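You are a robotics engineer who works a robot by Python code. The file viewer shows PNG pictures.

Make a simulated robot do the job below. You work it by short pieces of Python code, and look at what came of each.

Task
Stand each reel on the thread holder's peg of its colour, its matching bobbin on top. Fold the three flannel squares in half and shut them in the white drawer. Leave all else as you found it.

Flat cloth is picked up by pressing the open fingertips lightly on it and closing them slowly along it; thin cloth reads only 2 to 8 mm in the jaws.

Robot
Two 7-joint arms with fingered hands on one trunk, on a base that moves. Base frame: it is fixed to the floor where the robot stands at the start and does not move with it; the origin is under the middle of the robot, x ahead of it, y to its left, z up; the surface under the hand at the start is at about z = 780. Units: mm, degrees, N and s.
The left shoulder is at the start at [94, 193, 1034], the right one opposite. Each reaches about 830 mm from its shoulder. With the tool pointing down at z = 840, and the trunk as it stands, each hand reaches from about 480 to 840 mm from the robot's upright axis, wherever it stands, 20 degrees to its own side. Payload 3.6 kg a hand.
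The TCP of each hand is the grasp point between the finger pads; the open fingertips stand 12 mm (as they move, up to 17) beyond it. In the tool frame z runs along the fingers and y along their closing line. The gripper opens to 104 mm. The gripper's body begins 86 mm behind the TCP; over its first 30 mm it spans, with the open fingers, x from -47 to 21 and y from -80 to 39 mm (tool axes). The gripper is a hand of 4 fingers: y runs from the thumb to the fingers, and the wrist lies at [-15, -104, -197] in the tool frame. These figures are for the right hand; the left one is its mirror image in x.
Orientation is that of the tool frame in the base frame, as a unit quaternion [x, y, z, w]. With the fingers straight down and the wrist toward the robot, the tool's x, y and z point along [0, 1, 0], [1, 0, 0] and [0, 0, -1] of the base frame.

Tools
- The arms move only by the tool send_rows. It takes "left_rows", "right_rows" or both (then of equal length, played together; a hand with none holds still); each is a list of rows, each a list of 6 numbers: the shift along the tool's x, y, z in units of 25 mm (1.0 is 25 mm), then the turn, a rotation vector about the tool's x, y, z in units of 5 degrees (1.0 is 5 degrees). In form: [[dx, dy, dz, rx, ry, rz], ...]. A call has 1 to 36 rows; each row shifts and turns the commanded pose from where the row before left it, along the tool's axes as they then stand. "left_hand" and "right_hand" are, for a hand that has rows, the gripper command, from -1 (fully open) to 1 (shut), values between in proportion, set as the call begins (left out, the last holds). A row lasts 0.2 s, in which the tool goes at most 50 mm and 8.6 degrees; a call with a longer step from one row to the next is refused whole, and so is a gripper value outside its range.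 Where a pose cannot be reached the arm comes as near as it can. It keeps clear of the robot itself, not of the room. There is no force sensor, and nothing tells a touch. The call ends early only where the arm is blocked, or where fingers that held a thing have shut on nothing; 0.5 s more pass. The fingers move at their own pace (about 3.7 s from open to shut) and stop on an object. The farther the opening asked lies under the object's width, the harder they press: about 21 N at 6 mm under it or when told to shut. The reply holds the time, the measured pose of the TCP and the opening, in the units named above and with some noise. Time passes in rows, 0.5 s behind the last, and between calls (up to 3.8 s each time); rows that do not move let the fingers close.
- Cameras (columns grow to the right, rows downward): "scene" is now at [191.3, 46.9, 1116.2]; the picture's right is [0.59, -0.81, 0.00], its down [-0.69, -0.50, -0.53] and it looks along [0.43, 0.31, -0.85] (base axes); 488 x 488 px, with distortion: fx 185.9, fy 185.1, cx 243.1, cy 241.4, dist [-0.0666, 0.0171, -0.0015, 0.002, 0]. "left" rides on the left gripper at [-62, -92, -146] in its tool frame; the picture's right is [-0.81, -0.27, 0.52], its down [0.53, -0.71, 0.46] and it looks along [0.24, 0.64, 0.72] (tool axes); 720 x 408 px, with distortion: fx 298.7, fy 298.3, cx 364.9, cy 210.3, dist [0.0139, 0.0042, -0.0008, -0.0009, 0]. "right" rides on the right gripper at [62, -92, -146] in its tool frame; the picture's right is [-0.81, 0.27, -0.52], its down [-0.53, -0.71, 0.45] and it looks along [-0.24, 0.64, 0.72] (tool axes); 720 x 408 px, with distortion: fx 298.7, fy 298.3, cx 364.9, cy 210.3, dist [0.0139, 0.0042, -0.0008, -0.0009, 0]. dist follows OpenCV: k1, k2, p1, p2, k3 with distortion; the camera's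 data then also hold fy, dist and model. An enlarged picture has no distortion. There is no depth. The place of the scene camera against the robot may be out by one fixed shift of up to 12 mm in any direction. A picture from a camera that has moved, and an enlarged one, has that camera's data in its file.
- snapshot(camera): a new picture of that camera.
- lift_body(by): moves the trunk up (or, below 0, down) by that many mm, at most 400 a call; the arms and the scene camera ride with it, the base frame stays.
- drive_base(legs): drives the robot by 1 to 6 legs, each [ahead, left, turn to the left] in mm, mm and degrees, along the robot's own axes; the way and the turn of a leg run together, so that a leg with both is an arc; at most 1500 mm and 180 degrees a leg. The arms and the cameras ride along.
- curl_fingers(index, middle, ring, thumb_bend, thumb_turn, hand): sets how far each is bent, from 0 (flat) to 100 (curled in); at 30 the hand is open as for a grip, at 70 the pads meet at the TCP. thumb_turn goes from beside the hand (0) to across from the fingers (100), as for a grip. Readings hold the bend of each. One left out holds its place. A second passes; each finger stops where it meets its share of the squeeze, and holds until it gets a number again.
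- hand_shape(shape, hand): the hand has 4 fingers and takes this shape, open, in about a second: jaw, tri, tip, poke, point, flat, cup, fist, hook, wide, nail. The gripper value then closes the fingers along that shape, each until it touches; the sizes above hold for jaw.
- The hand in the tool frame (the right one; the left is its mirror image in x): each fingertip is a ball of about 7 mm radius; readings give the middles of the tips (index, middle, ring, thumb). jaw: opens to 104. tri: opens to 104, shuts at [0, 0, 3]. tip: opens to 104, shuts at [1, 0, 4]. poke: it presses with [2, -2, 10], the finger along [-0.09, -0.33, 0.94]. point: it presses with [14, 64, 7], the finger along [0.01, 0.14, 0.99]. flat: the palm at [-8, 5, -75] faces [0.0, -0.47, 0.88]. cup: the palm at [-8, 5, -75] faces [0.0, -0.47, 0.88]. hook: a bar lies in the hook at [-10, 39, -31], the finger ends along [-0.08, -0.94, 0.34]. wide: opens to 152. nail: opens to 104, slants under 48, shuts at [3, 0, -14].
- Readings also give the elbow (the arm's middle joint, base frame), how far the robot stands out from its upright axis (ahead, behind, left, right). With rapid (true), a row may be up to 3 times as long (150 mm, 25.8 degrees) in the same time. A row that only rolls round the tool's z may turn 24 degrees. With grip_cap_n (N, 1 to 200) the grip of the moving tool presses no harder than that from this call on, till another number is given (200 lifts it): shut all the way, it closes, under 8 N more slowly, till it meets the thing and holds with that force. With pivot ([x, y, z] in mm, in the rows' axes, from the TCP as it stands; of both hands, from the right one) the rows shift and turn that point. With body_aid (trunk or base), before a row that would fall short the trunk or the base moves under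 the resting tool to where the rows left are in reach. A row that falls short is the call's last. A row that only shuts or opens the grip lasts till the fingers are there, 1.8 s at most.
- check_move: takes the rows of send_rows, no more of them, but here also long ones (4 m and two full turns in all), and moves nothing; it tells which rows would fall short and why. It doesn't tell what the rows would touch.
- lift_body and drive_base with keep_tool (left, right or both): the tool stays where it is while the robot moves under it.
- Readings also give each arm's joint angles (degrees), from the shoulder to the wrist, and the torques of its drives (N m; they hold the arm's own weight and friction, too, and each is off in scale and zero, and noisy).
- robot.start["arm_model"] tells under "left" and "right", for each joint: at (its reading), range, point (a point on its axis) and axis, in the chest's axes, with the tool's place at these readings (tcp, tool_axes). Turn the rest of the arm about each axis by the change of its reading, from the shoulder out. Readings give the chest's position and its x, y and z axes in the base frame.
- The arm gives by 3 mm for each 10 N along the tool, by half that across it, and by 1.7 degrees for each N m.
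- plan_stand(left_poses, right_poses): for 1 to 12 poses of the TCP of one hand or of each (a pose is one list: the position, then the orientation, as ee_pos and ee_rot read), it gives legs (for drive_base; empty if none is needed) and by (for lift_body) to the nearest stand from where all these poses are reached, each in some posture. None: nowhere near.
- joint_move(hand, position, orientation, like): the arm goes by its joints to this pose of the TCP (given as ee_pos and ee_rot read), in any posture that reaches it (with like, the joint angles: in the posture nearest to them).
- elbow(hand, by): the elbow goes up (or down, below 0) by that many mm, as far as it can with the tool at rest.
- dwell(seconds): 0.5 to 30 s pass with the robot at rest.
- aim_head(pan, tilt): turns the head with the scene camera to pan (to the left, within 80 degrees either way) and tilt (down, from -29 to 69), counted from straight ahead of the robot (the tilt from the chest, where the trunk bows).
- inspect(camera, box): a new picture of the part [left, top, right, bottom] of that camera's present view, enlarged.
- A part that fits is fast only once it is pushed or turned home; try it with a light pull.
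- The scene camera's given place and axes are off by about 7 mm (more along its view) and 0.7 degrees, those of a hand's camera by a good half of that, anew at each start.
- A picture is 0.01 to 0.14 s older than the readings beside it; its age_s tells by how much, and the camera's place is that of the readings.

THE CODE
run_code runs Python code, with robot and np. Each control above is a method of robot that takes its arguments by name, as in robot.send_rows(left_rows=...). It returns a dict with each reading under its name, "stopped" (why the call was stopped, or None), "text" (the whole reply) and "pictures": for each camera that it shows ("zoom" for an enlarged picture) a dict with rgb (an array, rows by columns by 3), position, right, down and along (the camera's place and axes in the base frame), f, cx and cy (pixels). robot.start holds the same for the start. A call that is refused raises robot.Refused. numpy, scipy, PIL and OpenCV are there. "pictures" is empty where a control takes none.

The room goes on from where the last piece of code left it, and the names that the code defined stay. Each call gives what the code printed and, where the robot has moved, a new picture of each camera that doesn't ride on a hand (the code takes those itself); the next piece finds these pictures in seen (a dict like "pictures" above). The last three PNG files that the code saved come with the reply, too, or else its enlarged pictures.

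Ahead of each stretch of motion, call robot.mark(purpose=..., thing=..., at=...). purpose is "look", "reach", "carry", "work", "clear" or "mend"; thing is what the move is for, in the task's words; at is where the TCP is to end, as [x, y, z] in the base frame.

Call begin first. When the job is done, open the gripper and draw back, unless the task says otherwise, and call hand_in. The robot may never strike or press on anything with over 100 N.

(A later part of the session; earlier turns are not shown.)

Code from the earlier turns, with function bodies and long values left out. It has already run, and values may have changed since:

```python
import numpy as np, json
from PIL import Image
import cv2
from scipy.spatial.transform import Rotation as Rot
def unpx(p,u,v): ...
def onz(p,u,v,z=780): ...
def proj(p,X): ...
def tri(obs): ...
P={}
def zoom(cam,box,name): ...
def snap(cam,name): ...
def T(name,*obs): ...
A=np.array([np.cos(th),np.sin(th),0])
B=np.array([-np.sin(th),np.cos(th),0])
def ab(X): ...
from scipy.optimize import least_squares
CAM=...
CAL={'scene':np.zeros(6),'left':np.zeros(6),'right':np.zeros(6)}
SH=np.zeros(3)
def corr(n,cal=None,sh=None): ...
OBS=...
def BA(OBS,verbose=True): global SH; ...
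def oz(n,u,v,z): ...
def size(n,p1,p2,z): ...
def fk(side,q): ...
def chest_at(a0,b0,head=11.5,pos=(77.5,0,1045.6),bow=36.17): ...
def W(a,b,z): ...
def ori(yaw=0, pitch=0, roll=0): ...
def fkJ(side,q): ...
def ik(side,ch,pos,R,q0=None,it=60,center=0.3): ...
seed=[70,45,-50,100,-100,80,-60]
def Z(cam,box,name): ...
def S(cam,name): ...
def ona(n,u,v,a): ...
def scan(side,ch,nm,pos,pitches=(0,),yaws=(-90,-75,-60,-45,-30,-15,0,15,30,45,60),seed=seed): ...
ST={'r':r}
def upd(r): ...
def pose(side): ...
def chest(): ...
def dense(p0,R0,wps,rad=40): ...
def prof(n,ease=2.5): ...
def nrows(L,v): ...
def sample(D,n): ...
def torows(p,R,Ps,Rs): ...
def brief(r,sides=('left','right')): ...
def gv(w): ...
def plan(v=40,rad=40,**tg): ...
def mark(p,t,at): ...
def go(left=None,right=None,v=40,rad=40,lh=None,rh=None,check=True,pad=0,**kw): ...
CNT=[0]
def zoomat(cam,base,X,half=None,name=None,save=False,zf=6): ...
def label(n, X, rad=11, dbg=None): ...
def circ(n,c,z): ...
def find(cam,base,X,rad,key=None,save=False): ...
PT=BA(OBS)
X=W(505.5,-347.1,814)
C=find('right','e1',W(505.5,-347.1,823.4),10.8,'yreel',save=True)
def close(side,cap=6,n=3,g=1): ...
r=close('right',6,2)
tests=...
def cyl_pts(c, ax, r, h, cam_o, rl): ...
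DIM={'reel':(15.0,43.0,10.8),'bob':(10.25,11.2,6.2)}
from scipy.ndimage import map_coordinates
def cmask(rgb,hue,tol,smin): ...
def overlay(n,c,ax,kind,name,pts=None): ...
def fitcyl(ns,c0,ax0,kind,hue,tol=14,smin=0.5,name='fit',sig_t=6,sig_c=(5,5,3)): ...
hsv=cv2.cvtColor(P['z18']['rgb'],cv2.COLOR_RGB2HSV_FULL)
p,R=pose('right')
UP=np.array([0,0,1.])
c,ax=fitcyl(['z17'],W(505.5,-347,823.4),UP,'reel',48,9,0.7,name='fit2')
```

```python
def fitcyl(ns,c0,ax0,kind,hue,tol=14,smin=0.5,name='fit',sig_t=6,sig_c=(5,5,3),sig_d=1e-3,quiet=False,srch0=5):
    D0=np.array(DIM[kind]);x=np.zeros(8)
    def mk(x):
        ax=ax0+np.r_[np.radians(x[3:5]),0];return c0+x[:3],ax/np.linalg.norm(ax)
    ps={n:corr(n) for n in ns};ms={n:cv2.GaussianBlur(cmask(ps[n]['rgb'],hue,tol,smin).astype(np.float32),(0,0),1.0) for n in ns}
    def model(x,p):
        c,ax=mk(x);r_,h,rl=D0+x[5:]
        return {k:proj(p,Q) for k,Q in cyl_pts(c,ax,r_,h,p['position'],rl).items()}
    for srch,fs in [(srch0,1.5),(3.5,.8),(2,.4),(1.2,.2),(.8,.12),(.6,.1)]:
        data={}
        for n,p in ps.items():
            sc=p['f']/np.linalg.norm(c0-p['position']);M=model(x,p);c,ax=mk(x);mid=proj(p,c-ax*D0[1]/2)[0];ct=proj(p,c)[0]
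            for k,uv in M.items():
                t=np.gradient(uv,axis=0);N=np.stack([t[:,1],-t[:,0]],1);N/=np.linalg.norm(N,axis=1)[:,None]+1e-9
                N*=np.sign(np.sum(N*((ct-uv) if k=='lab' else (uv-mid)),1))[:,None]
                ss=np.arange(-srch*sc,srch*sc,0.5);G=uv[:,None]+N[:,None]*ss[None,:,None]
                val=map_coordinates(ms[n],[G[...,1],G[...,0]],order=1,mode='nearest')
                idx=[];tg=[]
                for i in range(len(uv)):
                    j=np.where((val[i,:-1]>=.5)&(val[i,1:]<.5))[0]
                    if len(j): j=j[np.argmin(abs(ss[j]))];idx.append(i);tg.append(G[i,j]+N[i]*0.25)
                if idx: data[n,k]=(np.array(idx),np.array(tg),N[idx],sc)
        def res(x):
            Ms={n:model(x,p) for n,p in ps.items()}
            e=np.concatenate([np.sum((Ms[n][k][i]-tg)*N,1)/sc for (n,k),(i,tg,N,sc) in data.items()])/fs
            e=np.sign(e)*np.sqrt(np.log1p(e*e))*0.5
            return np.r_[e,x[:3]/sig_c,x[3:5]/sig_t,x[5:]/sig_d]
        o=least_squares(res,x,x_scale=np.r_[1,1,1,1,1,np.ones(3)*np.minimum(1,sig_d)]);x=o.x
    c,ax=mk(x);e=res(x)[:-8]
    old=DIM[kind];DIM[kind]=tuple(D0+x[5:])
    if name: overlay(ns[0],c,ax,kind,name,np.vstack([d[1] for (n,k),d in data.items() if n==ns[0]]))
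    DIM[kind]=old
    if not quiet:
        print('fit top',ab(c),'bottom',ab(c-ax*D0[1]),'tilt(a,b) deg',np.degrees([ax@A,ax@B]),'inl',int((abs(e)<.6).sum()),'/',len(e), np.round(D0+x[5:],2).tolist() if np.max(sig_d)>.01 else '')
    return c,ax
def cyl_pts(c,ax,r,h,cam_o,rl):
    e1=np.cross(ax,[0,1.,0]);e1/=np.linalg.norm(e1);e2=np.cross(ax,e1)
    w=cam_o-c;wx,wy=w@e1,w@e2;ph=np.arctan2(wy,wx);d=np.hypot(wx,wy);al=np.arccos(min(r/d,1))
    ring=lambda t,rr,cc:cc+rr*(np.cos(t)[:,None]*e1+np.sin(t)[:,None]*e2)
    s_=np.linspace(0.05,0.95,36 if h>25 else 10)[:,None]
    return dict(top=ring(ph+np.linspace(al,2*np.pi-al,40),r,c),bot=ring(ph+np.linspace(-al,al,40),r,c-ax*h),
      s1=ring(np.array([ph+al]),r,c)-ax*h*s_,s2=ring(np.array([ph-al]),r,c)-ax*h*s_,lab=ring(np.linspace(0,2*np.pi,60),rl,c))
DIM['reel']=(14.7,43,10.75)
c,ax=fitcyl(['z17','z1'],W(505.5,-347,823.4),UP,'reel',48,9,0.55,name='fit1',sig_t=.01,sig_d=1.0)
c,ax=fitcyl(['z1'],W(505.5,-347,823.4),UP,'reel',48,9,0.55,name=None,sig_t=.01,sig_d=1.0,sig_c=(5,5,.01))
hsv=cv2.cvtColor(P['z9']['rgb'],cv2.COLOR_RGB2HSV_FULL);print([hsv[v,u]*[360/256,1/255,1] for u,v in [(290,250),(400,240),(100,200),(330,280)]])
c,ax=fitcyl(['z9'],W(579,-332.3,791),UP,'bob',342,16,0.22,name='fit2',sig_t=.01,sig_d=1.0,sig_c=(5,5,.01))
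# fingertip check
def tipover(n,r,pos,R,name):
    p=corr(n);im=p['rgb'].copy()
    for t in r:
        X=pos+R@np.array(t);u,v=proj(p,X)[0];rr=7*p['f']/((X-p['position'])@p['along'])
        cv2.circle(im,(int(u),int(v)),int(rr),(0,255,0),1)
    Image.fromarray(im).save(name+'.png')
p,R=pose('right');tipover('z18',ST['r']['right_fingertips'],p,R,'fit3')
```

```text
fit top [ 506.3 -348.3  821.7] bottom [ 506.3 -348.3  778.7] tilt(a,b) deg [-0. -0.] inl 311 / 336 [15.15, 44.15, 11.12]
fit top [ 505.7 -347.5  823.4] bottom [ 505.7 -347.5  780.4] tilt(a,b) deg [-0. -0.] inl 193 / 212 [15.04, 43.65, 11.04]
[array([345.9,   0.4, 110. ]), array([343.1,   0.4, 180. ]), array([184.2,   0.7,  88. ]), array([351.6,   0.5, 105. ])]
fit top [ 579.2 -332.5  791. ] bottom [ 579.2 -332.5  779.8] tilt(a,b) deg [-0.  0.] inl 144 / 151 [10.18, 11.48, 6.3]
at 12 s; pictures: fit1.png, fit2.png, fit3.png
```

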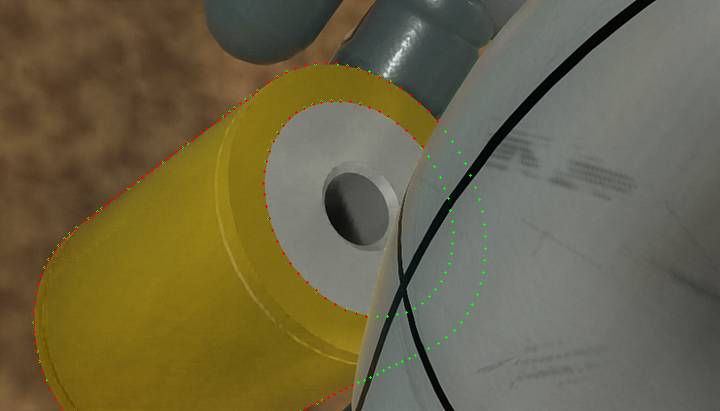

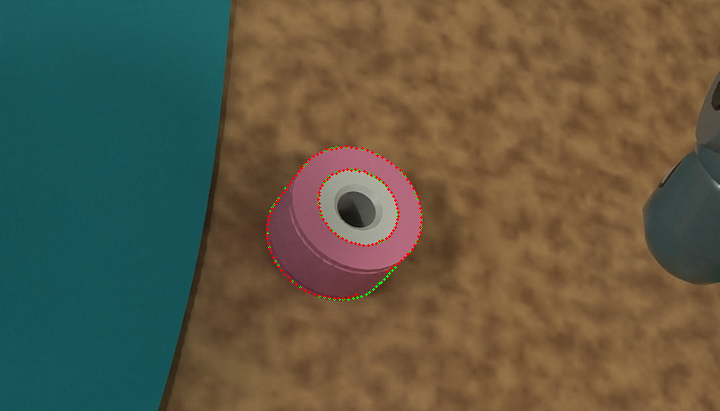

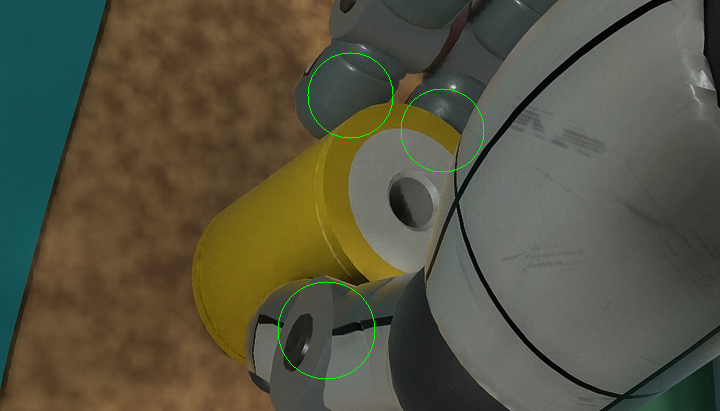

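```python
DIM['reel']=(15.05,43.7,11.05);DIM['bob']=(10.2,11.5,6.3)
p,R=pose('right')
mark('carry','yellow reel',W(743,346.5,830))
r=go(right=[(p+[0,0,50],R),(np.array([530,-20,920]),ori(-5))],v=42)
S('right','e3');n=zoomat('right','e3',pose('right')[0]-[0,0,10],zf=4)
p,R=pose('right');c,ax=fitcyl([n],p+R@np.array([0,-6,-10]),UP,'reel',48,9,0.55);print(R.T@(c-p))
r=upd(robot.drive_base(legs=[[119,212,22]]));print(r['text'])
r=upd(robot.aim_head(pan=0,tilt=35))
S('right','e4')
```

```text
t 14.1 stopped None
right abz [ 515.8 -125.3  920.3] open 20.9 q [134.1, 30.8, -83.0, 114.2, -115.2, 88.7, -103.7] tips [[9.0, 15.0, 3.9], [-9.8, 16.3, 3.8], [-25.4, -4.6, -63.5], [0.6, -23.6, 2.8]] elbow [ 300.1 -395.8 1076. ]
fit top [ 511.2 -125.4  928.6] bottom [ 510.  -127.1  884.9] tilt(a,b) deg [1.6 2.2] inl 111 / 116 
[-0.5 -4.5 -8.3]
time_s: 16.7
left_ee_pos: [286.8, 769.6, 921.7]
left_ee_rot: [0.562, 0.827, 0.001, 0.001]
left_opening: 103.7
left_shape: jaw
left_bend: [30.0, 30.0, 30.0, 30.0, 97.0]
left_fingertips: [[-6.5, 57.5, 3.3], [10.8, 57.9, 4.2], [27.6, 59.8, -0.4], [0.3, -59.0, 2.3]]
left_joint angles: [21.8, 65.5, 52.1, 125.2, 76.7, -97.0, 14.9]
left_joint torques: [6.15, 8.19, 6.04, 1.48, -0.18, 0.78, 0.17]
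left_elbow: [-28.0, 711.0, 924.0]
right_ee_pos: [574.4, 406.7, 920.1]
right_ee_rot: [0.514, 0.858, 0.0, -0.001]
right_opening: 20.5
right_shape: tri
right_bend: [64.0, 63.0, 100.0, 59.0, 100.0]
right_fingertips: [[8.9, 15.0, 3.6], [-9.8, 16.3, 3.8], [-25.1, -4.8, -63.4], [0.6, -23.6, 2.8]]
right_joint angles: [134.1, 30.8, -83.0, 114.3, -115.2, 88.7, -103.7]
right_joint torques: [11.76, -0.48, 4.92, -0.16, -0.43, -0.16, 0.24]
right_elbow: [542.0, 63.0, 1076.0]
trunk travel left (down, up): [-262.0, 275.0]
robot x, y, heading: [76.5, 229.5, 21.9]
stands out: [590.0, 290.0, 550.0, 390.0]
chest position: [146.3, 257.0, 1045.7]
chest axes: [[0.7495, 0.3002, -0.59], [-0.3713, 0.9285, 0.0006], [0.548, 0.2186, 0.8074]]
head pan, tilt: [-5.1, 39.9]
at 18 s; pictures: scene, e3.png, fit.png, e4.png
```

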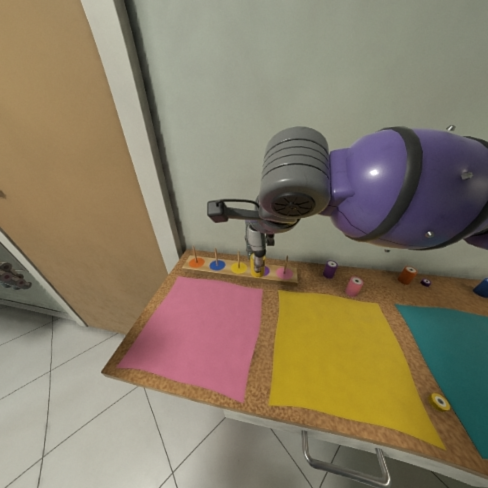

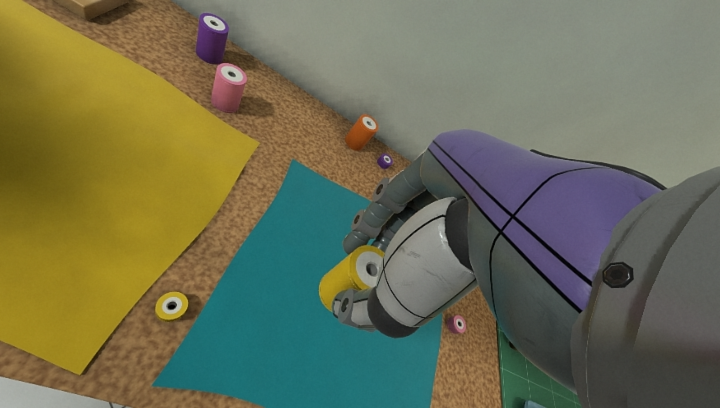

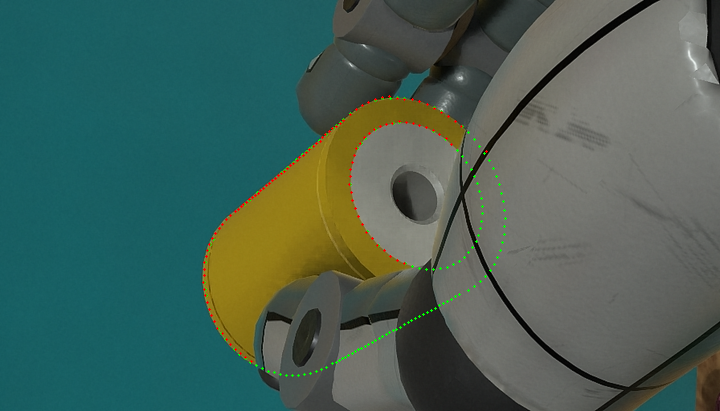

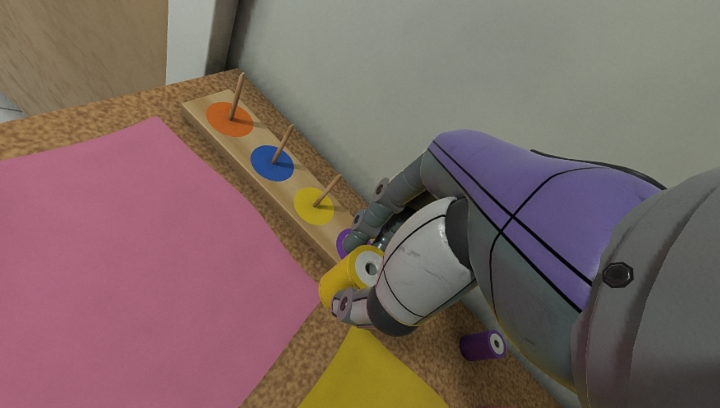

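```python
HUE={'yellow':(49,9,0.55),'orange':(20,9,0.65),'blue':(219,16,0.5),'purple':(275,18,0.4),'pink':(342,17,0.2)}
PEG={'pink':W(744,214.8,795),'purple':W(744,281,795),'yellow':W(744,346.8,795),'blue':W(744,412.6,795),'orange':W(744,478.5,795)}
def disc(cam,base,col,key=None,save=False,zf=5):
    X=PEG[col];n=zoomat(cam,base,X+[0,0,15],save=False,zf=zf);p=corr(n)
    m=cmask(p['rgb'],*HUE[col]).astype(np.uint8);m=cv2.morphologyEx(m,cv2.MORPH_OPEN,np.ones((3,3),np.uint8))
    cs,_=cv2.findContours(m,cv2.RETR_LIST,cv2.CHAIN_APPROX_NONE);c=np.vstack([c[:,0,:] for c in cs]).astype(float)[::2]
    Q=np.array([onz(p,u,v,X[2]) for u,v in c]);x=np.r_[X[:2],21.]
    for w in (8,4,2,1,.6):
        f=lambda x,Q:np.hypot(Q[:,0]-x[0],Q[:,1]-x[1])-x[2]
        k=abs(f(x,Q))<w;x=least_squares(f,x,args=(Q[k],),loss='cauchy',f_scale=w/4).x
    C=np.r_[x[:2],X[2]];uv=proj(p,C)[0]
    if key: OBS.setdefault(key,[]).append((n,uv[0],uv[1]))
    print(col,cam,n,ab(C),'r %.2f n %d sd %.2f'%(x[2],k.sum(),f(x,Q[k]).std()))
    if save:
        im=p['rgb'].copy()
        for u,v in list(c[k])+list(proj(p,[C+[0,0,h] for h in (0,20,40,60,66)])): cv2.circle(im,(int(round(u)),int(round(v))),1,(0,255,0),-1)
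        Image.fromarray(im).save(n+'.png')
    return C
S('scene','s4');S('left','l4')
for col in ('orange','blue','yellow'):
    disc('right','e4',col,'D_'+col,save=(col=='yellow'));disc('scene','s4',col,'D_'+col,save=(col=='yellow'))
disc('scene','s4','pink','D_pink')
for k,X in dict(purptop=PT['purptop'],pinktop=PT['pinktop'],ybob=PT['ybob'],oreel=PT['oreel']).items():
    find('scene','s4',X,6.2 if 'bob' in k else 10.8,k)
find('right','e4',PT['purptop'],10.8,'purptop')
Image.fromarray(P['l4']['rgb']).save('l4.png')
```

```text
orange right z20 [744.9 479.  795. ] r 23.82 n 276 sd 0.09
orange scene z21 [745.2 479.2 795. ] r 23.52 n 85 sd 0.22
blue right z22 [744.3 413.  795. ] r 23.59 n 263 sd 0.08
blue scene z23 [744.7 413.3 795. ] r 22.40 n 81 sd 0.26
yellow right z24 [743.7 346.8 795. ] r 24.21 n 267 sd 0.16
yellow scene z25 [744.6 347.3 795. ] r 24.54 n 94 sd 0.28
pink scene z26 [743.6 215.3 795. ] r 22.70 n 89 sd 0.25
purptop scene z27 [773.   86.3 822.7] r 10.97 sd 0.17 fill 1.00
pinktop scene z28 [714.3  37.1 822.9] r 10.50 sd 0.19 fill 1.00
ybob scene z29 [487.  -35.2 790.3] r 5.68 sd 0.18 fill 0.98
oreel scene z30 [ 778.9 -124.6  824.9] r 9.67 sd 0.30 fill 1.00
purptop right z31 [771.4  85.1 822.7] r 10.94 sd 0.08 fill 1.00
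at 18 s; pictures: z24.png, z25.png, l4.png
```

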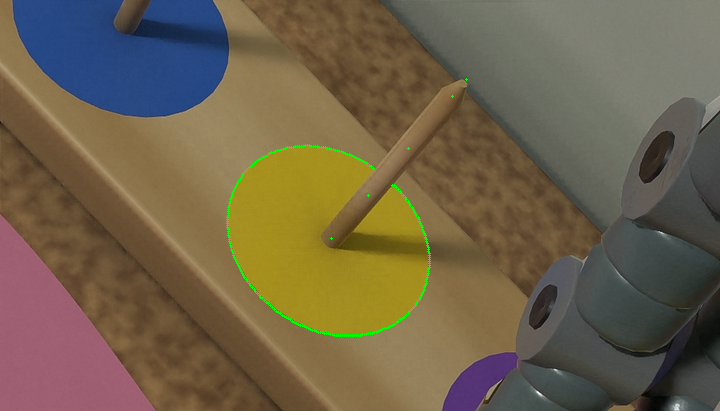

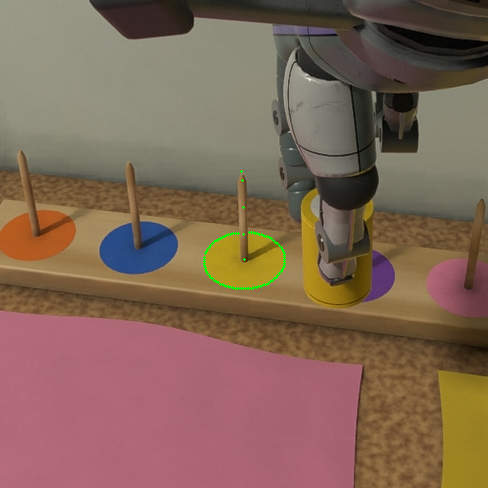

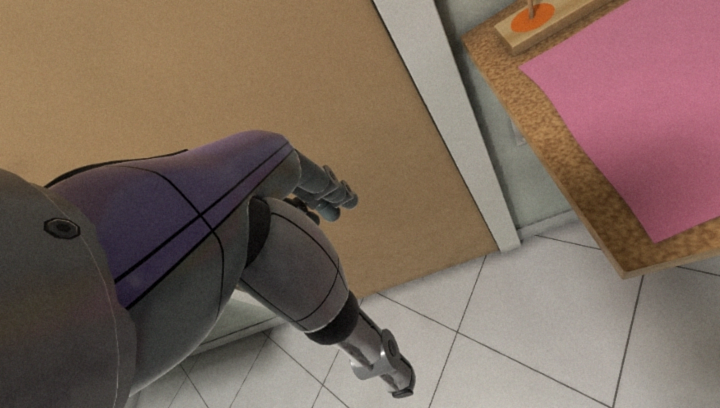

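```python
disc('left','l4','orange','D_orange')
OBS['D_pink']+=OBS.pop('pkb')
PT=BA(OBS,False)
for k in ('D_orange','D_blue','D_yellow','pub','D_pink'): print(k,ab(PT[k]))
with np.printoptions(precision=2): print(CAL,SH)
HELD={}
def held(side,col,kind,scene=True,name='fit',smin=None,sig_c=(3,3,2),sig_t=5,srch0=4):
    p,R=pose(side);c0=p+R@HELD[side][0];ax0=R@HELD[side][1]
    CNT[0]+=1;b='h%d'%CNT[0];P[b]=robot.snapshot(camera=side)['pictures'][side];CAM[b]=side
    mid=c0-ax0*DIM[kind][1]/2
    ns=[zoomat(side,b,mid,zf=3.6 if kind=='reel' else 5)]
    if scene:
        b2=b+'s';P[b2]=robot.snapshot(camera='scene')['pictures']['scene'];CAM[b2]='scene';ns.append(zoomat('scene',b2,mid))
    h=HUE[col];c,ax=fitcyl(ns,c0,ax0,kind,h[0],h[1],h[2] if smin is None else smin,name=name,sig_c=sig_c,sig_t=sig_t,srch0=srch0)
    if scene: overlay(ns[1],c,ax,kind,name+'s')
    HELD[side]=(R.T@(c-p),R.T@ax,kind);print('in tool',HELD[side][0],np.round(HELD[side][1],3).tolist())
    return b,ns
def place_pose(side,bottom,Rnom):
    # tool pose, near Rnom, with the held thing upright and its bottom centre at `bottom`
    c,ax,kind=HELD[side];a=Rnom@ax;v=np.cross(a,UP);R=Rot.from_rotvec(v/np.linalg.norm(v)*np.arcsin(np.linalg.norm(v))).as_matrix()@Rnom
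    return bottom-R@(c-ax*DIM[kind][1]),R
HELD['right']=(np.array([-0.5,-4.5,-8.3]),np.array([0,0,-1.]),'reel')
held('right','yellow','reel')
```

```text
orange left z32 [744.7 479.1 795. ] r 23.76 n 237 sd 0.13
D_orange [745.1 478.4 795.4]
D_blue [745.3 412.7 794.7]
D_yellow [743.9 346.4 795.9]
pub [744.3 280.6 794.7]
D_pink [744.9 214.2 794.4]
{'scene': array([-1.63, -9.42, -3.27,  0.41, -0.17,  0.46]), 'left': array([-0.  ,  0.14, -0.24,  0.09,  0.19, -0.03]), 'right': array([ 0.74,  0.02,  1.18,  0.07,  0.02, -0.25])} [-1.59  5.67  4.6 ]
fit top [641.  283.9 928.5] bottom [640.9 282.2 884.9] tilt(a,b) deg [0.2 2.3] inl 197 / 245 
in tool [-0.2 -3.3 -8.5] [0.039, 0.013, -0.999]
at 18 s; pictures: fit.png, fits.png
```

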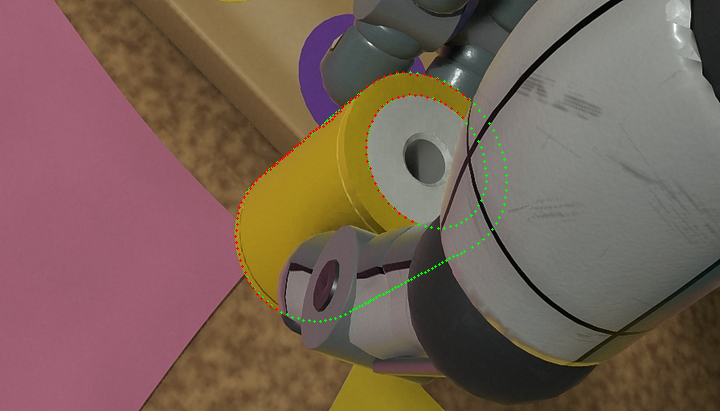

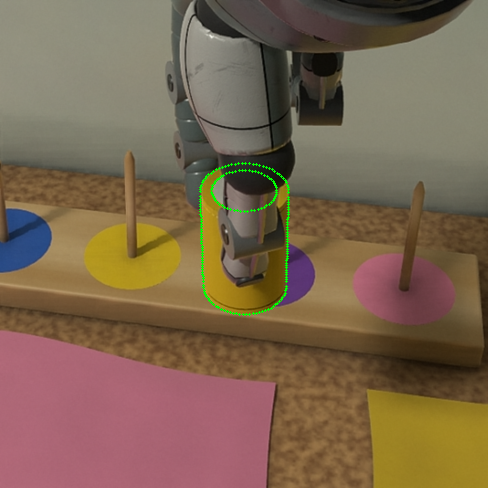

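```python
for col,k in (('orange','D_orange'),('blue','D_blue'),('yellow','D_yellow'),('purple','pub'),('pink','D_pink')): PEG[col]=np.r_[PT[k][:2],795.]
PEG['yellow']=W(744.3,346.5,795)
X,R=place_pose('right',PEG['yellow']+[0,0,73],ori(15))
r=go(right=[(X+[-20,-15,12],R),(X,R)],v=30)
def pegcheck(side,col,kind,**kw):
    b,ns=held(side,col,kind,**kw);p,R=pose(side);c,ax,_=HELD[side]
    bot=p+R@(c-ax*DIM[kind][1]);print('bottom - peg (a,b,z)',ab(bot-PEG[col]))
    ims=[]
    for n,nm in zip(ns,('fit','fits')):
        im=np.array(Image.open(nm+'.png'))
        for u,v in proj(corr(n),[PEG[col]+[0,0,h] for h in (0,15,30,45,55,64.5)]): cv2.circle(im,(int(round(u)),int(round(v))),2,(0,255,255),-1)
        Image.fromarray(im).save(nm+'.png')
    return b
b=pegcheck('right','yellow','reel')
disc('right',b,'yellow','D_yellow',save=True)
```

```text
t 19.5 stopped None
right abz [747.3 347.7 902.5] open 20.5 q [130.8, 17.4, -84.8, 83.6, -118.9, 77.6, -116.1] tips [[9.0, 15.4, 4.5], [-9.8, 16.3, 3.8], [-25.0, -4.5, -64.7], [0.2, -21.5, 3.5]] elbow [ 557.7   27.4 1061. ]
fit top [744.7 345.5 910.5] bottom [745.8 345.9 866.8] tilt(a,b) deg [-1.5 -0.5] inl 131 / 209 
in tool [-1.2 -3.1 -8.1] [0.031, -0.015, -0.999]
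bottom - peg (a,b,z) [ 1.5 -0.6 71.8]
yellow right z39 [744.  346.5 795. ] r 24.05 n 366 sd 0.10
at 19 s; pictures: scene, fit.png, fits.png, z39.png
```

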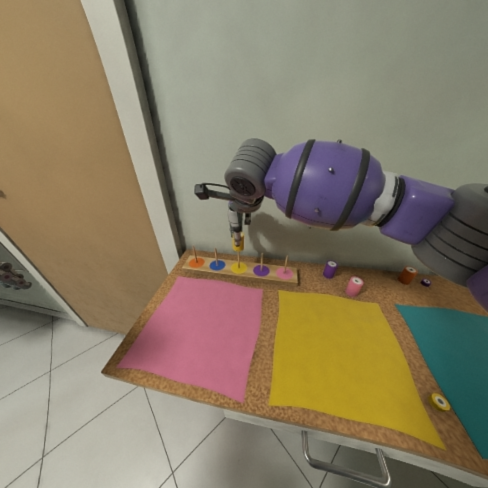

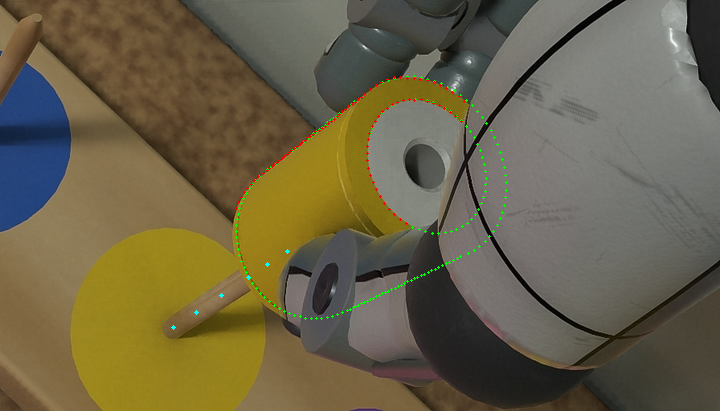

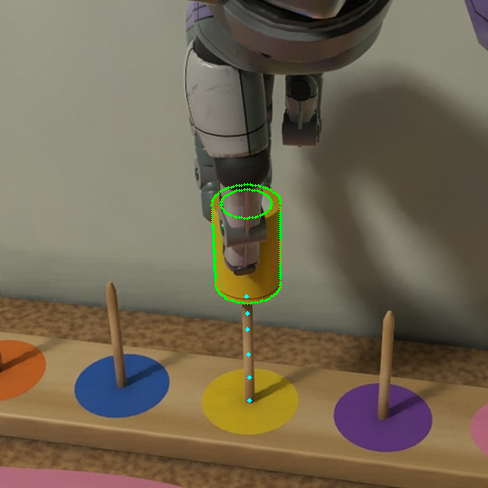

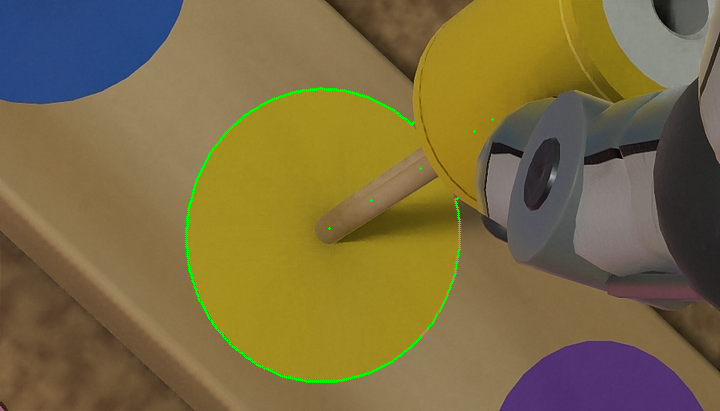

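```python
p,R=pose('right')
X=p-0.7*A+0.3*B
r=go(right=[(X-[0,0,4],R),(X-[0,0,40],R)],v=10,rad=4)
HELD['right']=(np.array([-0.5,-3.3,-8.4]),np.array([0.035,0.0,-1.]),'reel')
b=pegcheck('right','yellow','reel',smin=0.45)
```

```text
t 21.3 stopped None
right abz [746.5 348.4 862.8] open 20.5 q [127.0, 18.1, -86.9, 85.2, -122.6, 74.5, -113.3] tips [[9.0, 15.4, 4.5], [-9.8, 16.3, 3.8], [-25.0, -4.5, -64.7], [0.2, -21.5, 3.5]] elbow [ 558.    24.2 1040. ]
fit top [743.6 346.2 871.3] bottom [744.  347.2 827.7] tilt(a,b) deg [-0.6 -1.3] inl 131 / 194 
in tool [-0.9 -3.3 -8.6] [0.023, -0.002, -1.0]
bottom - peg (a,b,z) [-0.3  0.7 32.7]
at 21 s; pictures: scene, fit.png, fits.png
```

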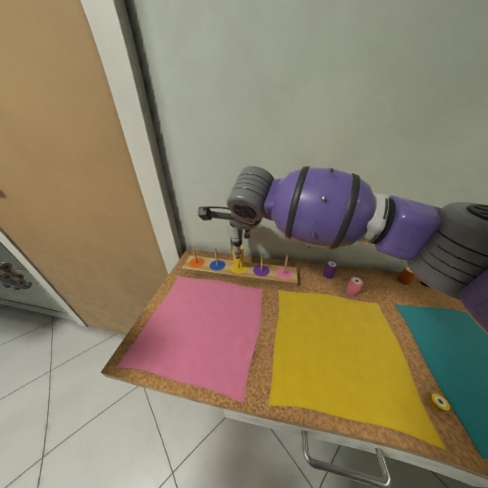

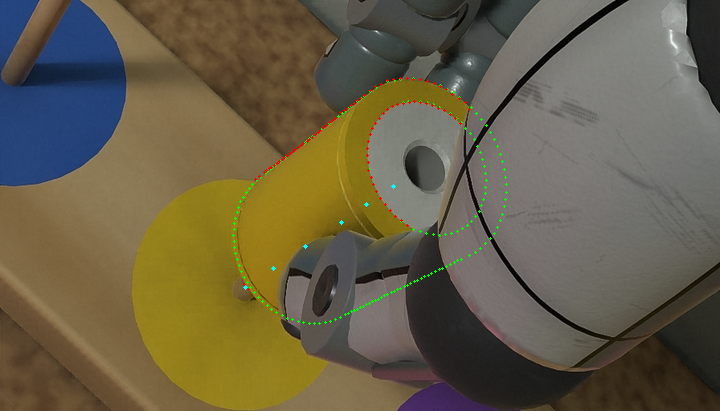

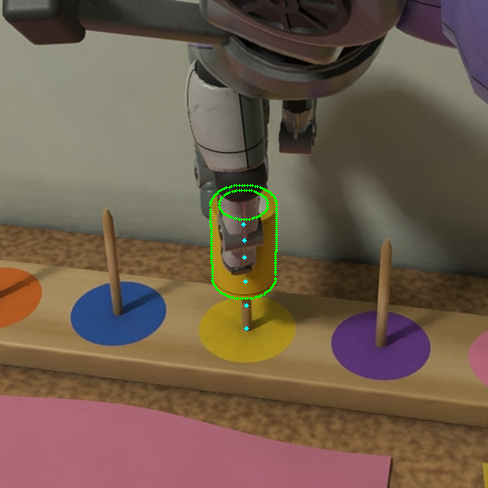

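```python
p,R=pose('right')
r=go(right=[(p-[0,0,32.5],R)],v=14)
def opento(side,w,n=2):
    r=upd(robot.send_rows(**{side+'_rows':[[0]*6]*n,side+'_hand':gv(w)}));brief(r,[side]);return r
mark('clear','yellow reel',p+[0,0,30])
r=opento('right',46,1)
S('right','e5')
p,R=pose('right')
for nm,n,u,v in [('PIP','e5',None,None)]: pass
X=PT['pinktop'].copy();X[2]=868
mark('reach','pink reel',np.r_[X[:2],814])
r=go(right=[(p+[0,0,62],R),(W(725,150,900),ori(0)),(X,ori(-10))],v=42,rad=30)
S('right','e6')
C=find('right','e6',PT['pinktop'],10.8,'pinktop',save=True)
C2=find('right','e6',PT['purptop'],10.8,'purptop')
```

```text
t 22.4 stopped None
right abz [746.4 348.6 830.4] open 20.5 q [124.1, 18.2, -88.6, 85.3, -125.6, 72.1, -111.6] tips [[9.0, 15.4, 4.5], [-9.8, 16.3, 3.8], [-25.1, -4.2, -66.4], [0.2, -21.5, 3.5]] elbow [ 557.8   23.3 1024. ]
t 24.0 stopped None
right abz [746.4 348.5 830.7] open 44.6 q [124.1, 18.2, -88.6, 85.3, -125.6, 72.1, -111.7] tips [[8.5, 30.1, 3.8], [-7.7, 29.7, 3.5], [-25.1, -7.6, -55.9], [0.5, -31.1, 3.4]] elbow [ 557.8   23.3 1024. ]
t 26.8 stopped None
right abz [712.8  36.3 868.3] open 45.0 q [127.1, 64.9, -85.7, 117.1, -122.8, 83.6, -106.5] tips [[8.5, 30.1, 3.8], [-7.7, 29.7, 3.5], [-24.8, -7.0, -55.6], [0.5, -31.1, 3.4]] elbow [ 449.  -200.5 1040.9]
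pinktop right z43 [713.9  36.5 823.2] r 10.96 sd 0.04 fill 1.00
purptop right z44 [772.   85.7 823.4] r 10.88 sd 0.04 fill 1.00
at 27 s; pictures: scene, e5.png, e6.png, z43.png
```

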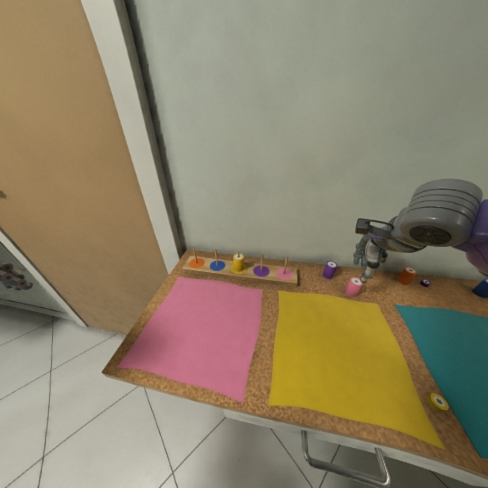

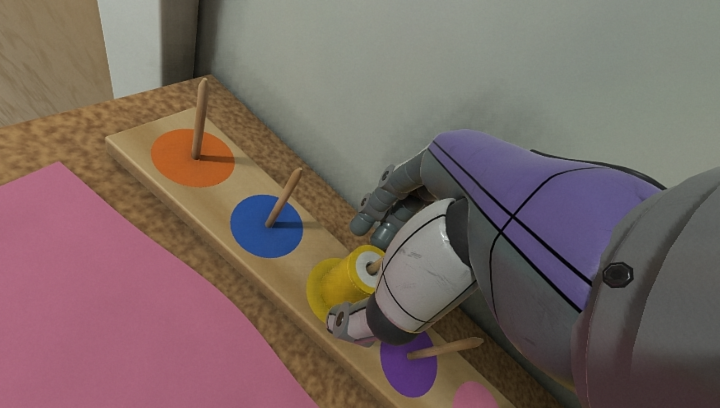

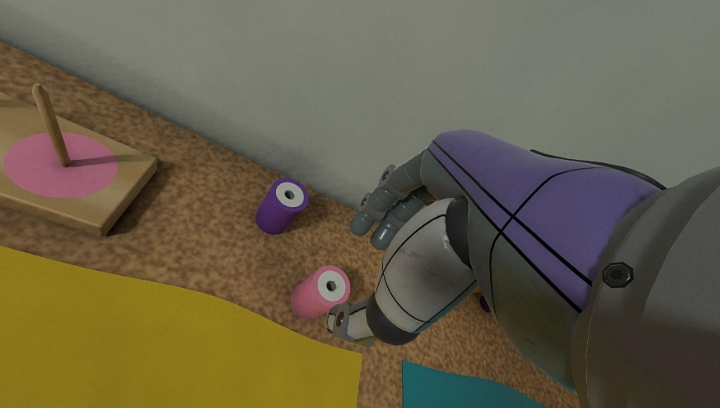

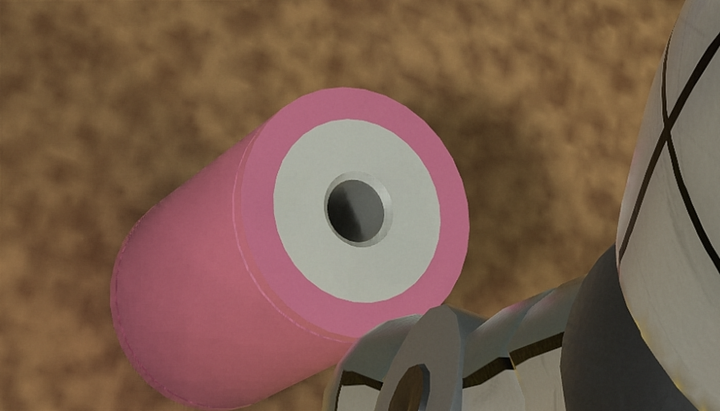

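```python
disc('right','e6','pink','D_pink')
R=ori(-10);X=np.r_[C[:2],814]+R@np.array([0.3,2.5,0])
r=go(right=[(X+[0,0,25],R),(X,R)],v=25)
S('scene','s5');n=zoomat('scene','s5',X+[0,0,70],zf=4,save=True,name='hand1')
p1,R1=pose('right')
r=close('right',6,1)
HELD['right']=(np.array([-0.5,-3.3,-8.8]),np.array([0.0,0.0,-1.]),'reel')
mark('carry','pink reel',PEG['pink']+[0,0,35])
p,R=pose('right')
X,R2=place_pose('right',PEG['pink']+[0,0,74],ori(5))
r=go(right=[(p+[0,0,70],R),(X-B*45+[0,0,10],R2),(X,R2)],v=36)
b=pegcheck('right','pink','reel')
```

```text
pink right z45 [743.4 214.1 795. ] r 23.79 n 421 sd 0.08
t 28.2 stopped None
right abz [716.6  36.6 814.1] open 45.0 q [120.5, 64.9, -88.1, 116.2, -129.2, 77.4, -103.9] tips [[8.5, 30.1, 3.8], [-7.7, 29.7, 3.5], [-24.8, -7.0, -55.6], [0.5, -31.1, 3.4]] elbow [ 449.  -200.5 1022. ]
t 29.9 stopped None
right abz [716.6  36.5 814.2] open 20.9 q [120.5, 64.9, -88.1, 116.2, -129.2, 77.4, -103.9] tips [[8.6, 16.0, 3.7], [-8.7, 19.0, 3.8], [-24.8, -6.8, -59.8], [-0.1, -20.1, 2.9]] elbow [ 449.  -200.5 1022. ]
code23:21: RuntimeWarning: invalid value encountered in divide
  c,ax,kind=HELD[side];a=Rnom@ax;v=np.cross(a,UP);R=Rot.from_rotvec(v/np.linalg.norm(v)*np.arcsin(np.linalg.norm(v))).as_matrix()@Rnom
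numpy/linalg/_linalg.py:2431: RuntimeWarning: invalid value encountered in det
  r = _umath_linalg.det(a, signature=signature)
Traceback (most recent call last):
  File "code27", line 12, in <module>
    r=go(right=[(p+[0,0,70],R),(X-B*45+[0,0,10],R2),(X,R2)],v=36)
  File "code15", line 3, in go
    rows=plan(v,rad,left=left,right=right)
  File "code14", line 44, in plan
    D={sd:dense(*pose(sd),w,rad) for sd,w in tg.items() if w}
          ~~~~~^^^^^^^^^^^^^^^^^
  File "code14", line 15, in dense
    L=[max(np.linalg.norm(pts[i+1]-pts[i]),5.3*np.degrees(Rot.from_matrix(Rs[i].T@Rs[i+1]).magnitude()),1e-3) for i in range(len(wps))]
                                                          ~~~~~~~~~~~~~~~^^^^^^^^^^^^^^^^^
numpy.linalg.LinAlgError: SVD did not converge
at 30 s; pictures: scene, s5.png, hand1.png
```

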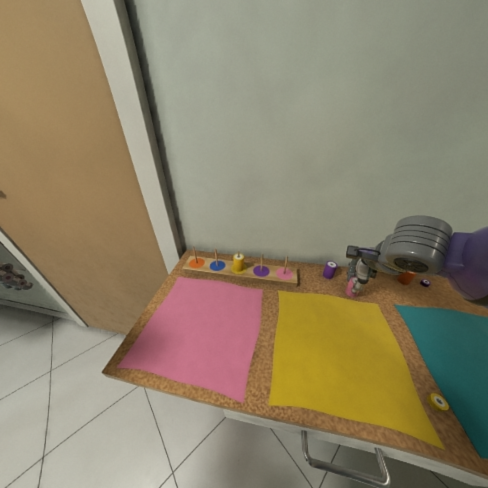

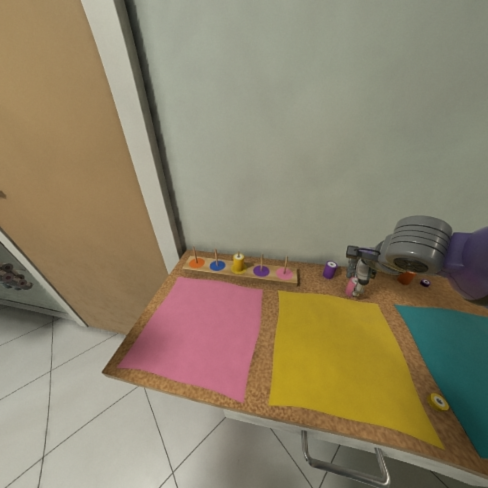

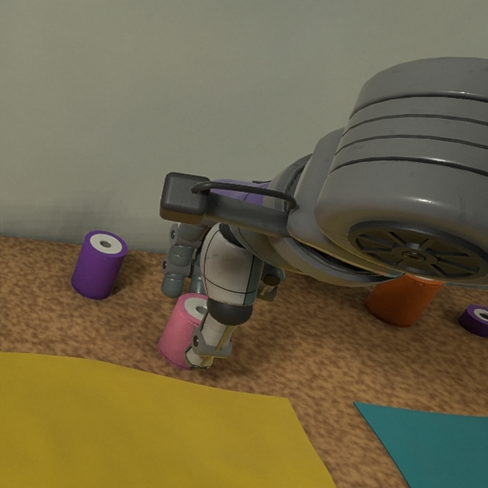

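```python
def place_pose(side,bottom,Rnom):
    c,ax,kind=HELD[side];a=Rnom@ax;a=a/np.linalg.norm(a);v=np.cross(a,UP);R=Rot.from_rotvec(v).as_matrix()@Rnom
    return bottom-R@(c-ax*DIM[kind][1]),R
HELD['right']=(np.array([-1,-1,-8.8]),np.array([0.0,0.0,-1.]),'reel')
held('right','pink','reel',scene=False,name='fit0')
p,R=pose('right')
X,R2=place_pose('right',PEG['pink']+[0,0,74],ori(5))
r=go(right=[(p+[0,0,75],R),(X-B*45+[0,0,10],R2),(X,R2)],v=36)
b=pegcheck('right','pink','reel')
```

```text
fit top [714.8  36.  822.9] bottom [714.   35.6 779.2] tilt(a,b) deg [1.  0.5] inl 112 / 116 
in tool [-0.7 -1.7 -8.7] [0.015, 0.016, -1.0]
t 32.3 stopped None
right abz [747.3 215.5 903.7] open 20.0 q [131.4, 37.2, -85.3, 100.2, -119.3, 82.3, -110.5] tips [[8.6, 16.0, 3.7], [-8.9, 18.1, 4.2], [-25.1, -5.7, -65.3], [-0.1, -20.1, 2.9]] elbow [ 535.1  -78.3 1061. ]
fit top [745.  214.8 913.3] bottom [745.6 214.7 869.6] tilt(a,b) deg [-0.8  0.1] inl 130 / 206 
in tool [-0.4 -2.2 -9.7] [0.02, -0.001, -1.0]
bottom - peg (a,b,z) [ 0.7  0.5 74.6]
at 32 s; pictures: scene, fit0.png, fit.png, fits.png
```

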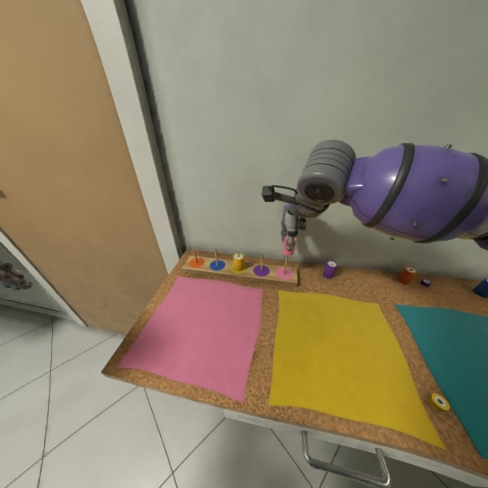

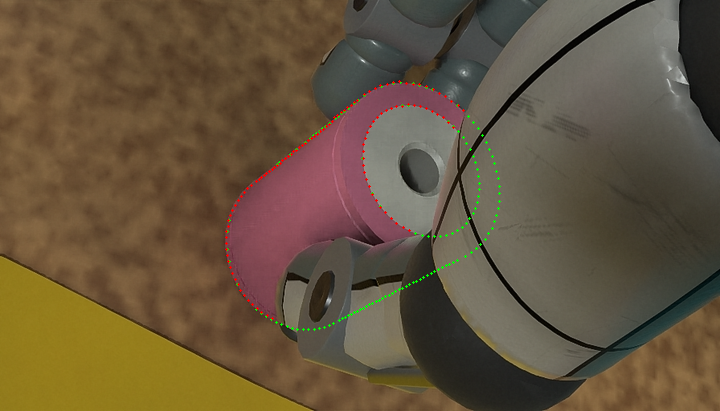

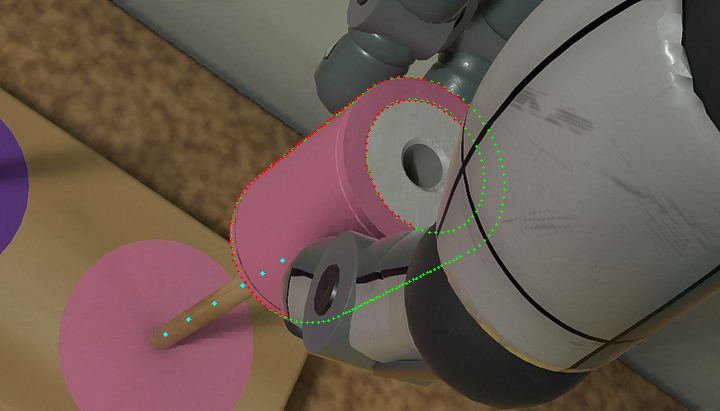

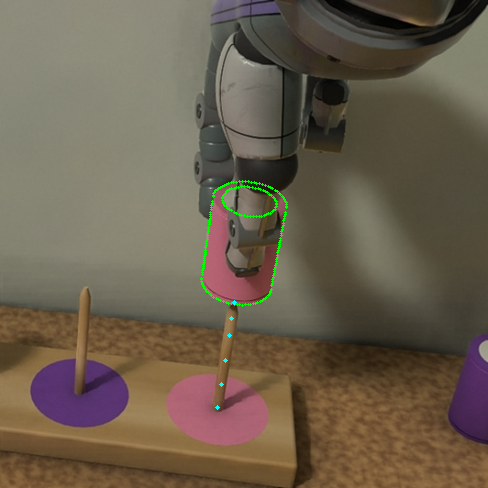

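```python
def seat(side,col,z_bot,w,thing,v=14,extra=np.zeros(3)):
    p,R=pose(side);c,ax,kind=HELD[side];mid=p+R@(c-ax*DIM[kind][1]*0.8);bot=p+R@(c-ax*DIM[kind][1])
    d=PEG[col]-mid+extra;d[2]=0;X=p+d
    r=go(**{side:[(X-[0,0,3],R),(X-[0,0,bot[2]-z_bot],R)]},v=v,rad=3)
    return r
def toolpt(n,u,v,x):
    side=CAM[n];p=corr(n);p0=P[n]
    Mc=np.array([[-0.81,0.27,-0.52],[-0.53,-0.71,0.45],[-0.24,0.64,0.72]])
    o,d=unpx(p,u,v);Mw=np.array([p0['right'],p0['down'],p0['along']])
    dt=Mc.T@(Mw@d);ot=np.array([62,-92,-146.]);return ot+dt*(x-62)/dt[0]
PEG['pink']=W(743.7,214.3,795)
r=seat('right','pink',795.5,46,'pink reel')
S('right','e7')
mark('clear','pink reel',pose('right')[0]+[0,0,60])
r=opento('right',44,1)
for nm,u,v in [('tip',358,226),('DIP',367,199),('PIP',387,172),('knuckle',436,138)]: print(nm,toolpt('e6',u,v,17),toolpt('e6',u,v,9))
Z('right',[330,120,490,260],'f0')
```

```text
t 34.4 stopped None
right abz [745.4 215.3 830. ] open 20.0 q [124.1, 38.0, -88.9, 102.1, -127.4, 77.0, -106.0] tips [[8.6, 16.0, 3.7], [-8.9, 18.1, 4.2], [-25.1, -5.7, -65.3], [-0.1, -20.1, 2.9]] elbow [ 534.3  -82.2 1025. ]
t 35.7 stopped None
right abz [745.2 215.3 829.8] open 44.1 q [124.0, 38.0, -88.9, 102.1, -127.4, 77.0, -106.0] tips [[9.1, 29.4, 3.6], [-8.7, 28.8, 4.8], [-25.0, -6.7, -55.5], [-0.2, -28.9, 2.6]] elbow [ 534.3  -82.2 1025. ]
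tip [17.  15.9 -9.7] [ 9.  35.  14.6]
DIP [17.  41.8 -6.4] [ 9.  65.6 18.4]
PIP [ 17.   54.5 -24.6] [ 9.  80.5 -3. ]
knuckle [ 17.   38.4 -73.6] [  9.   61.6 -60.8]
at 36 s; pictures: scene, e7.png, f0.png
```

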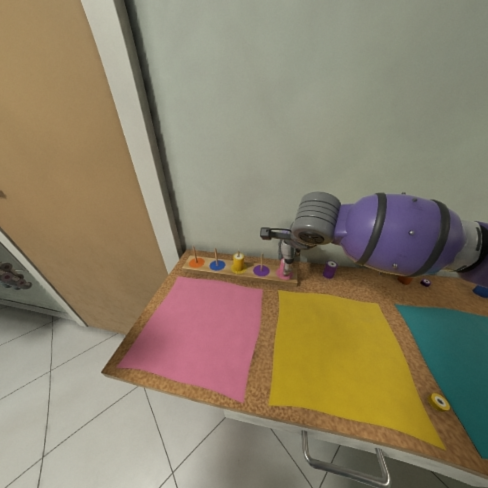

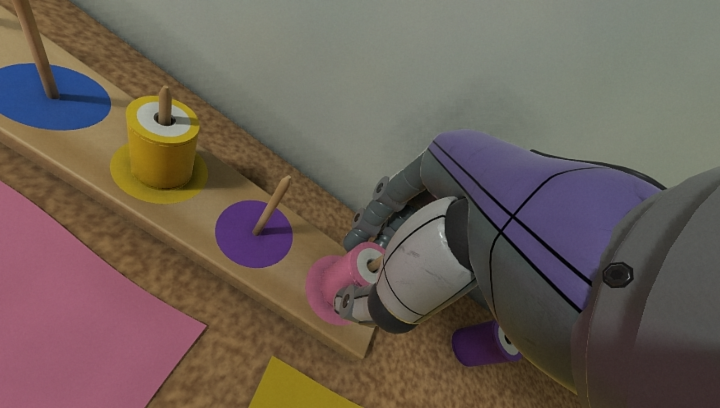

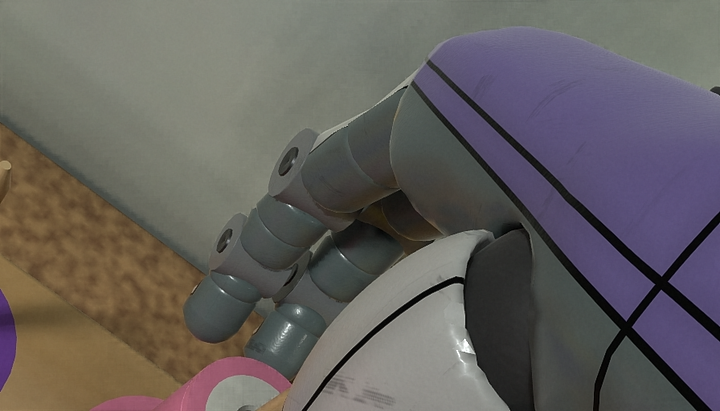

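```python
def handpts(side,w):
    h=w/2+7
    Q=[(9,h,5,8),(-9,h,5,8),(12,h+6+max(0,(45-w)*0.15),-15,10),(-12,h+7,-15,10),(12,36+h*0.33,-33,10),(-12,36+h*0.33,-33,10),(12,35,-70,13),(-35,30,-70,13),(-32,15,-42,10),
       (0,-h,5,8),(0,-h-5,-20,12),(0,-45,-50,17),(0,-40,-90,24),(64,-94,-150,22),(45,-100,-170,18),(-15,-104,-197,62),(-15,-60,-140,42)]
    Q=np.array(Q,float)
    if side=='left': Q[:,0]*=-1
    return Q
def clearance(side,wps,w,rad=40):
    uu,X,sl=dense(*pose(side),wps,rad);Q=handpts(side,w);o=[]
    for i in range(0,600,10):
        G=X[i]+Q[:,:3]@sl(uu[i]).as_matrix().T
        wall=np.min(820-G@A-Q[:,3]);pg=min(np.min(np.hypot(np.linalg.norm(G[:,:2]-v[:2],axis=1),np.maximum(0,G[:,2]-860))-Q[:,3]-2.5) for v in PEG.values())
        o.append((wall,pg,np.min(G[:,2]-Q[:,3])-780))
    o=np.array(o);print('clearance wall/pegs/table',o.min(0),'at',o.argmin(0),'end',o[-1]);return o.min(0)
p,R=pose('right')
Rg=ori(-68,10);G=W(772,85.7,813.5)+Rg@np.array([0.5,2,0])
wps=[(p+[0,0,62],R),(W(738,140,893),ori(-45,8)),(G+[0,0,50]-A*6,Rg)]
clearance('right',wps+[(G,Rg)],44,30)
mark('reach','purple reel',G)
r=go(right=wps,v=42,rad=30)
S('right','e8')
C=find('right','e8',W(772,85.7,823.3),10.8,'purptop',save=True)
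```

```text
clearance wall/pegs/table [15.  16.9 26.6] at [59  0 59] end [15.  73.  26.6]
t 38.7 stopped None
right abz [767.   83.6 864. ] open 44.5 q [134.9, 38.3, -98.4, 93.1, -117.3, 105.1, -48.1] tips [[9.1, 29.4, 3.6], [-8.7, 28.8, 4.8], [-25.0, -6.7, -55.5], [-0.2, -28.9, 2.6]] elbow [ 531.8  -84.7 1069. ]
purptop right z51 [773.4  86.3 823.3] r 10.83 sd 2.54 fill 0.57
at 39 s; pictures: scene, e8.png, z51.png
```

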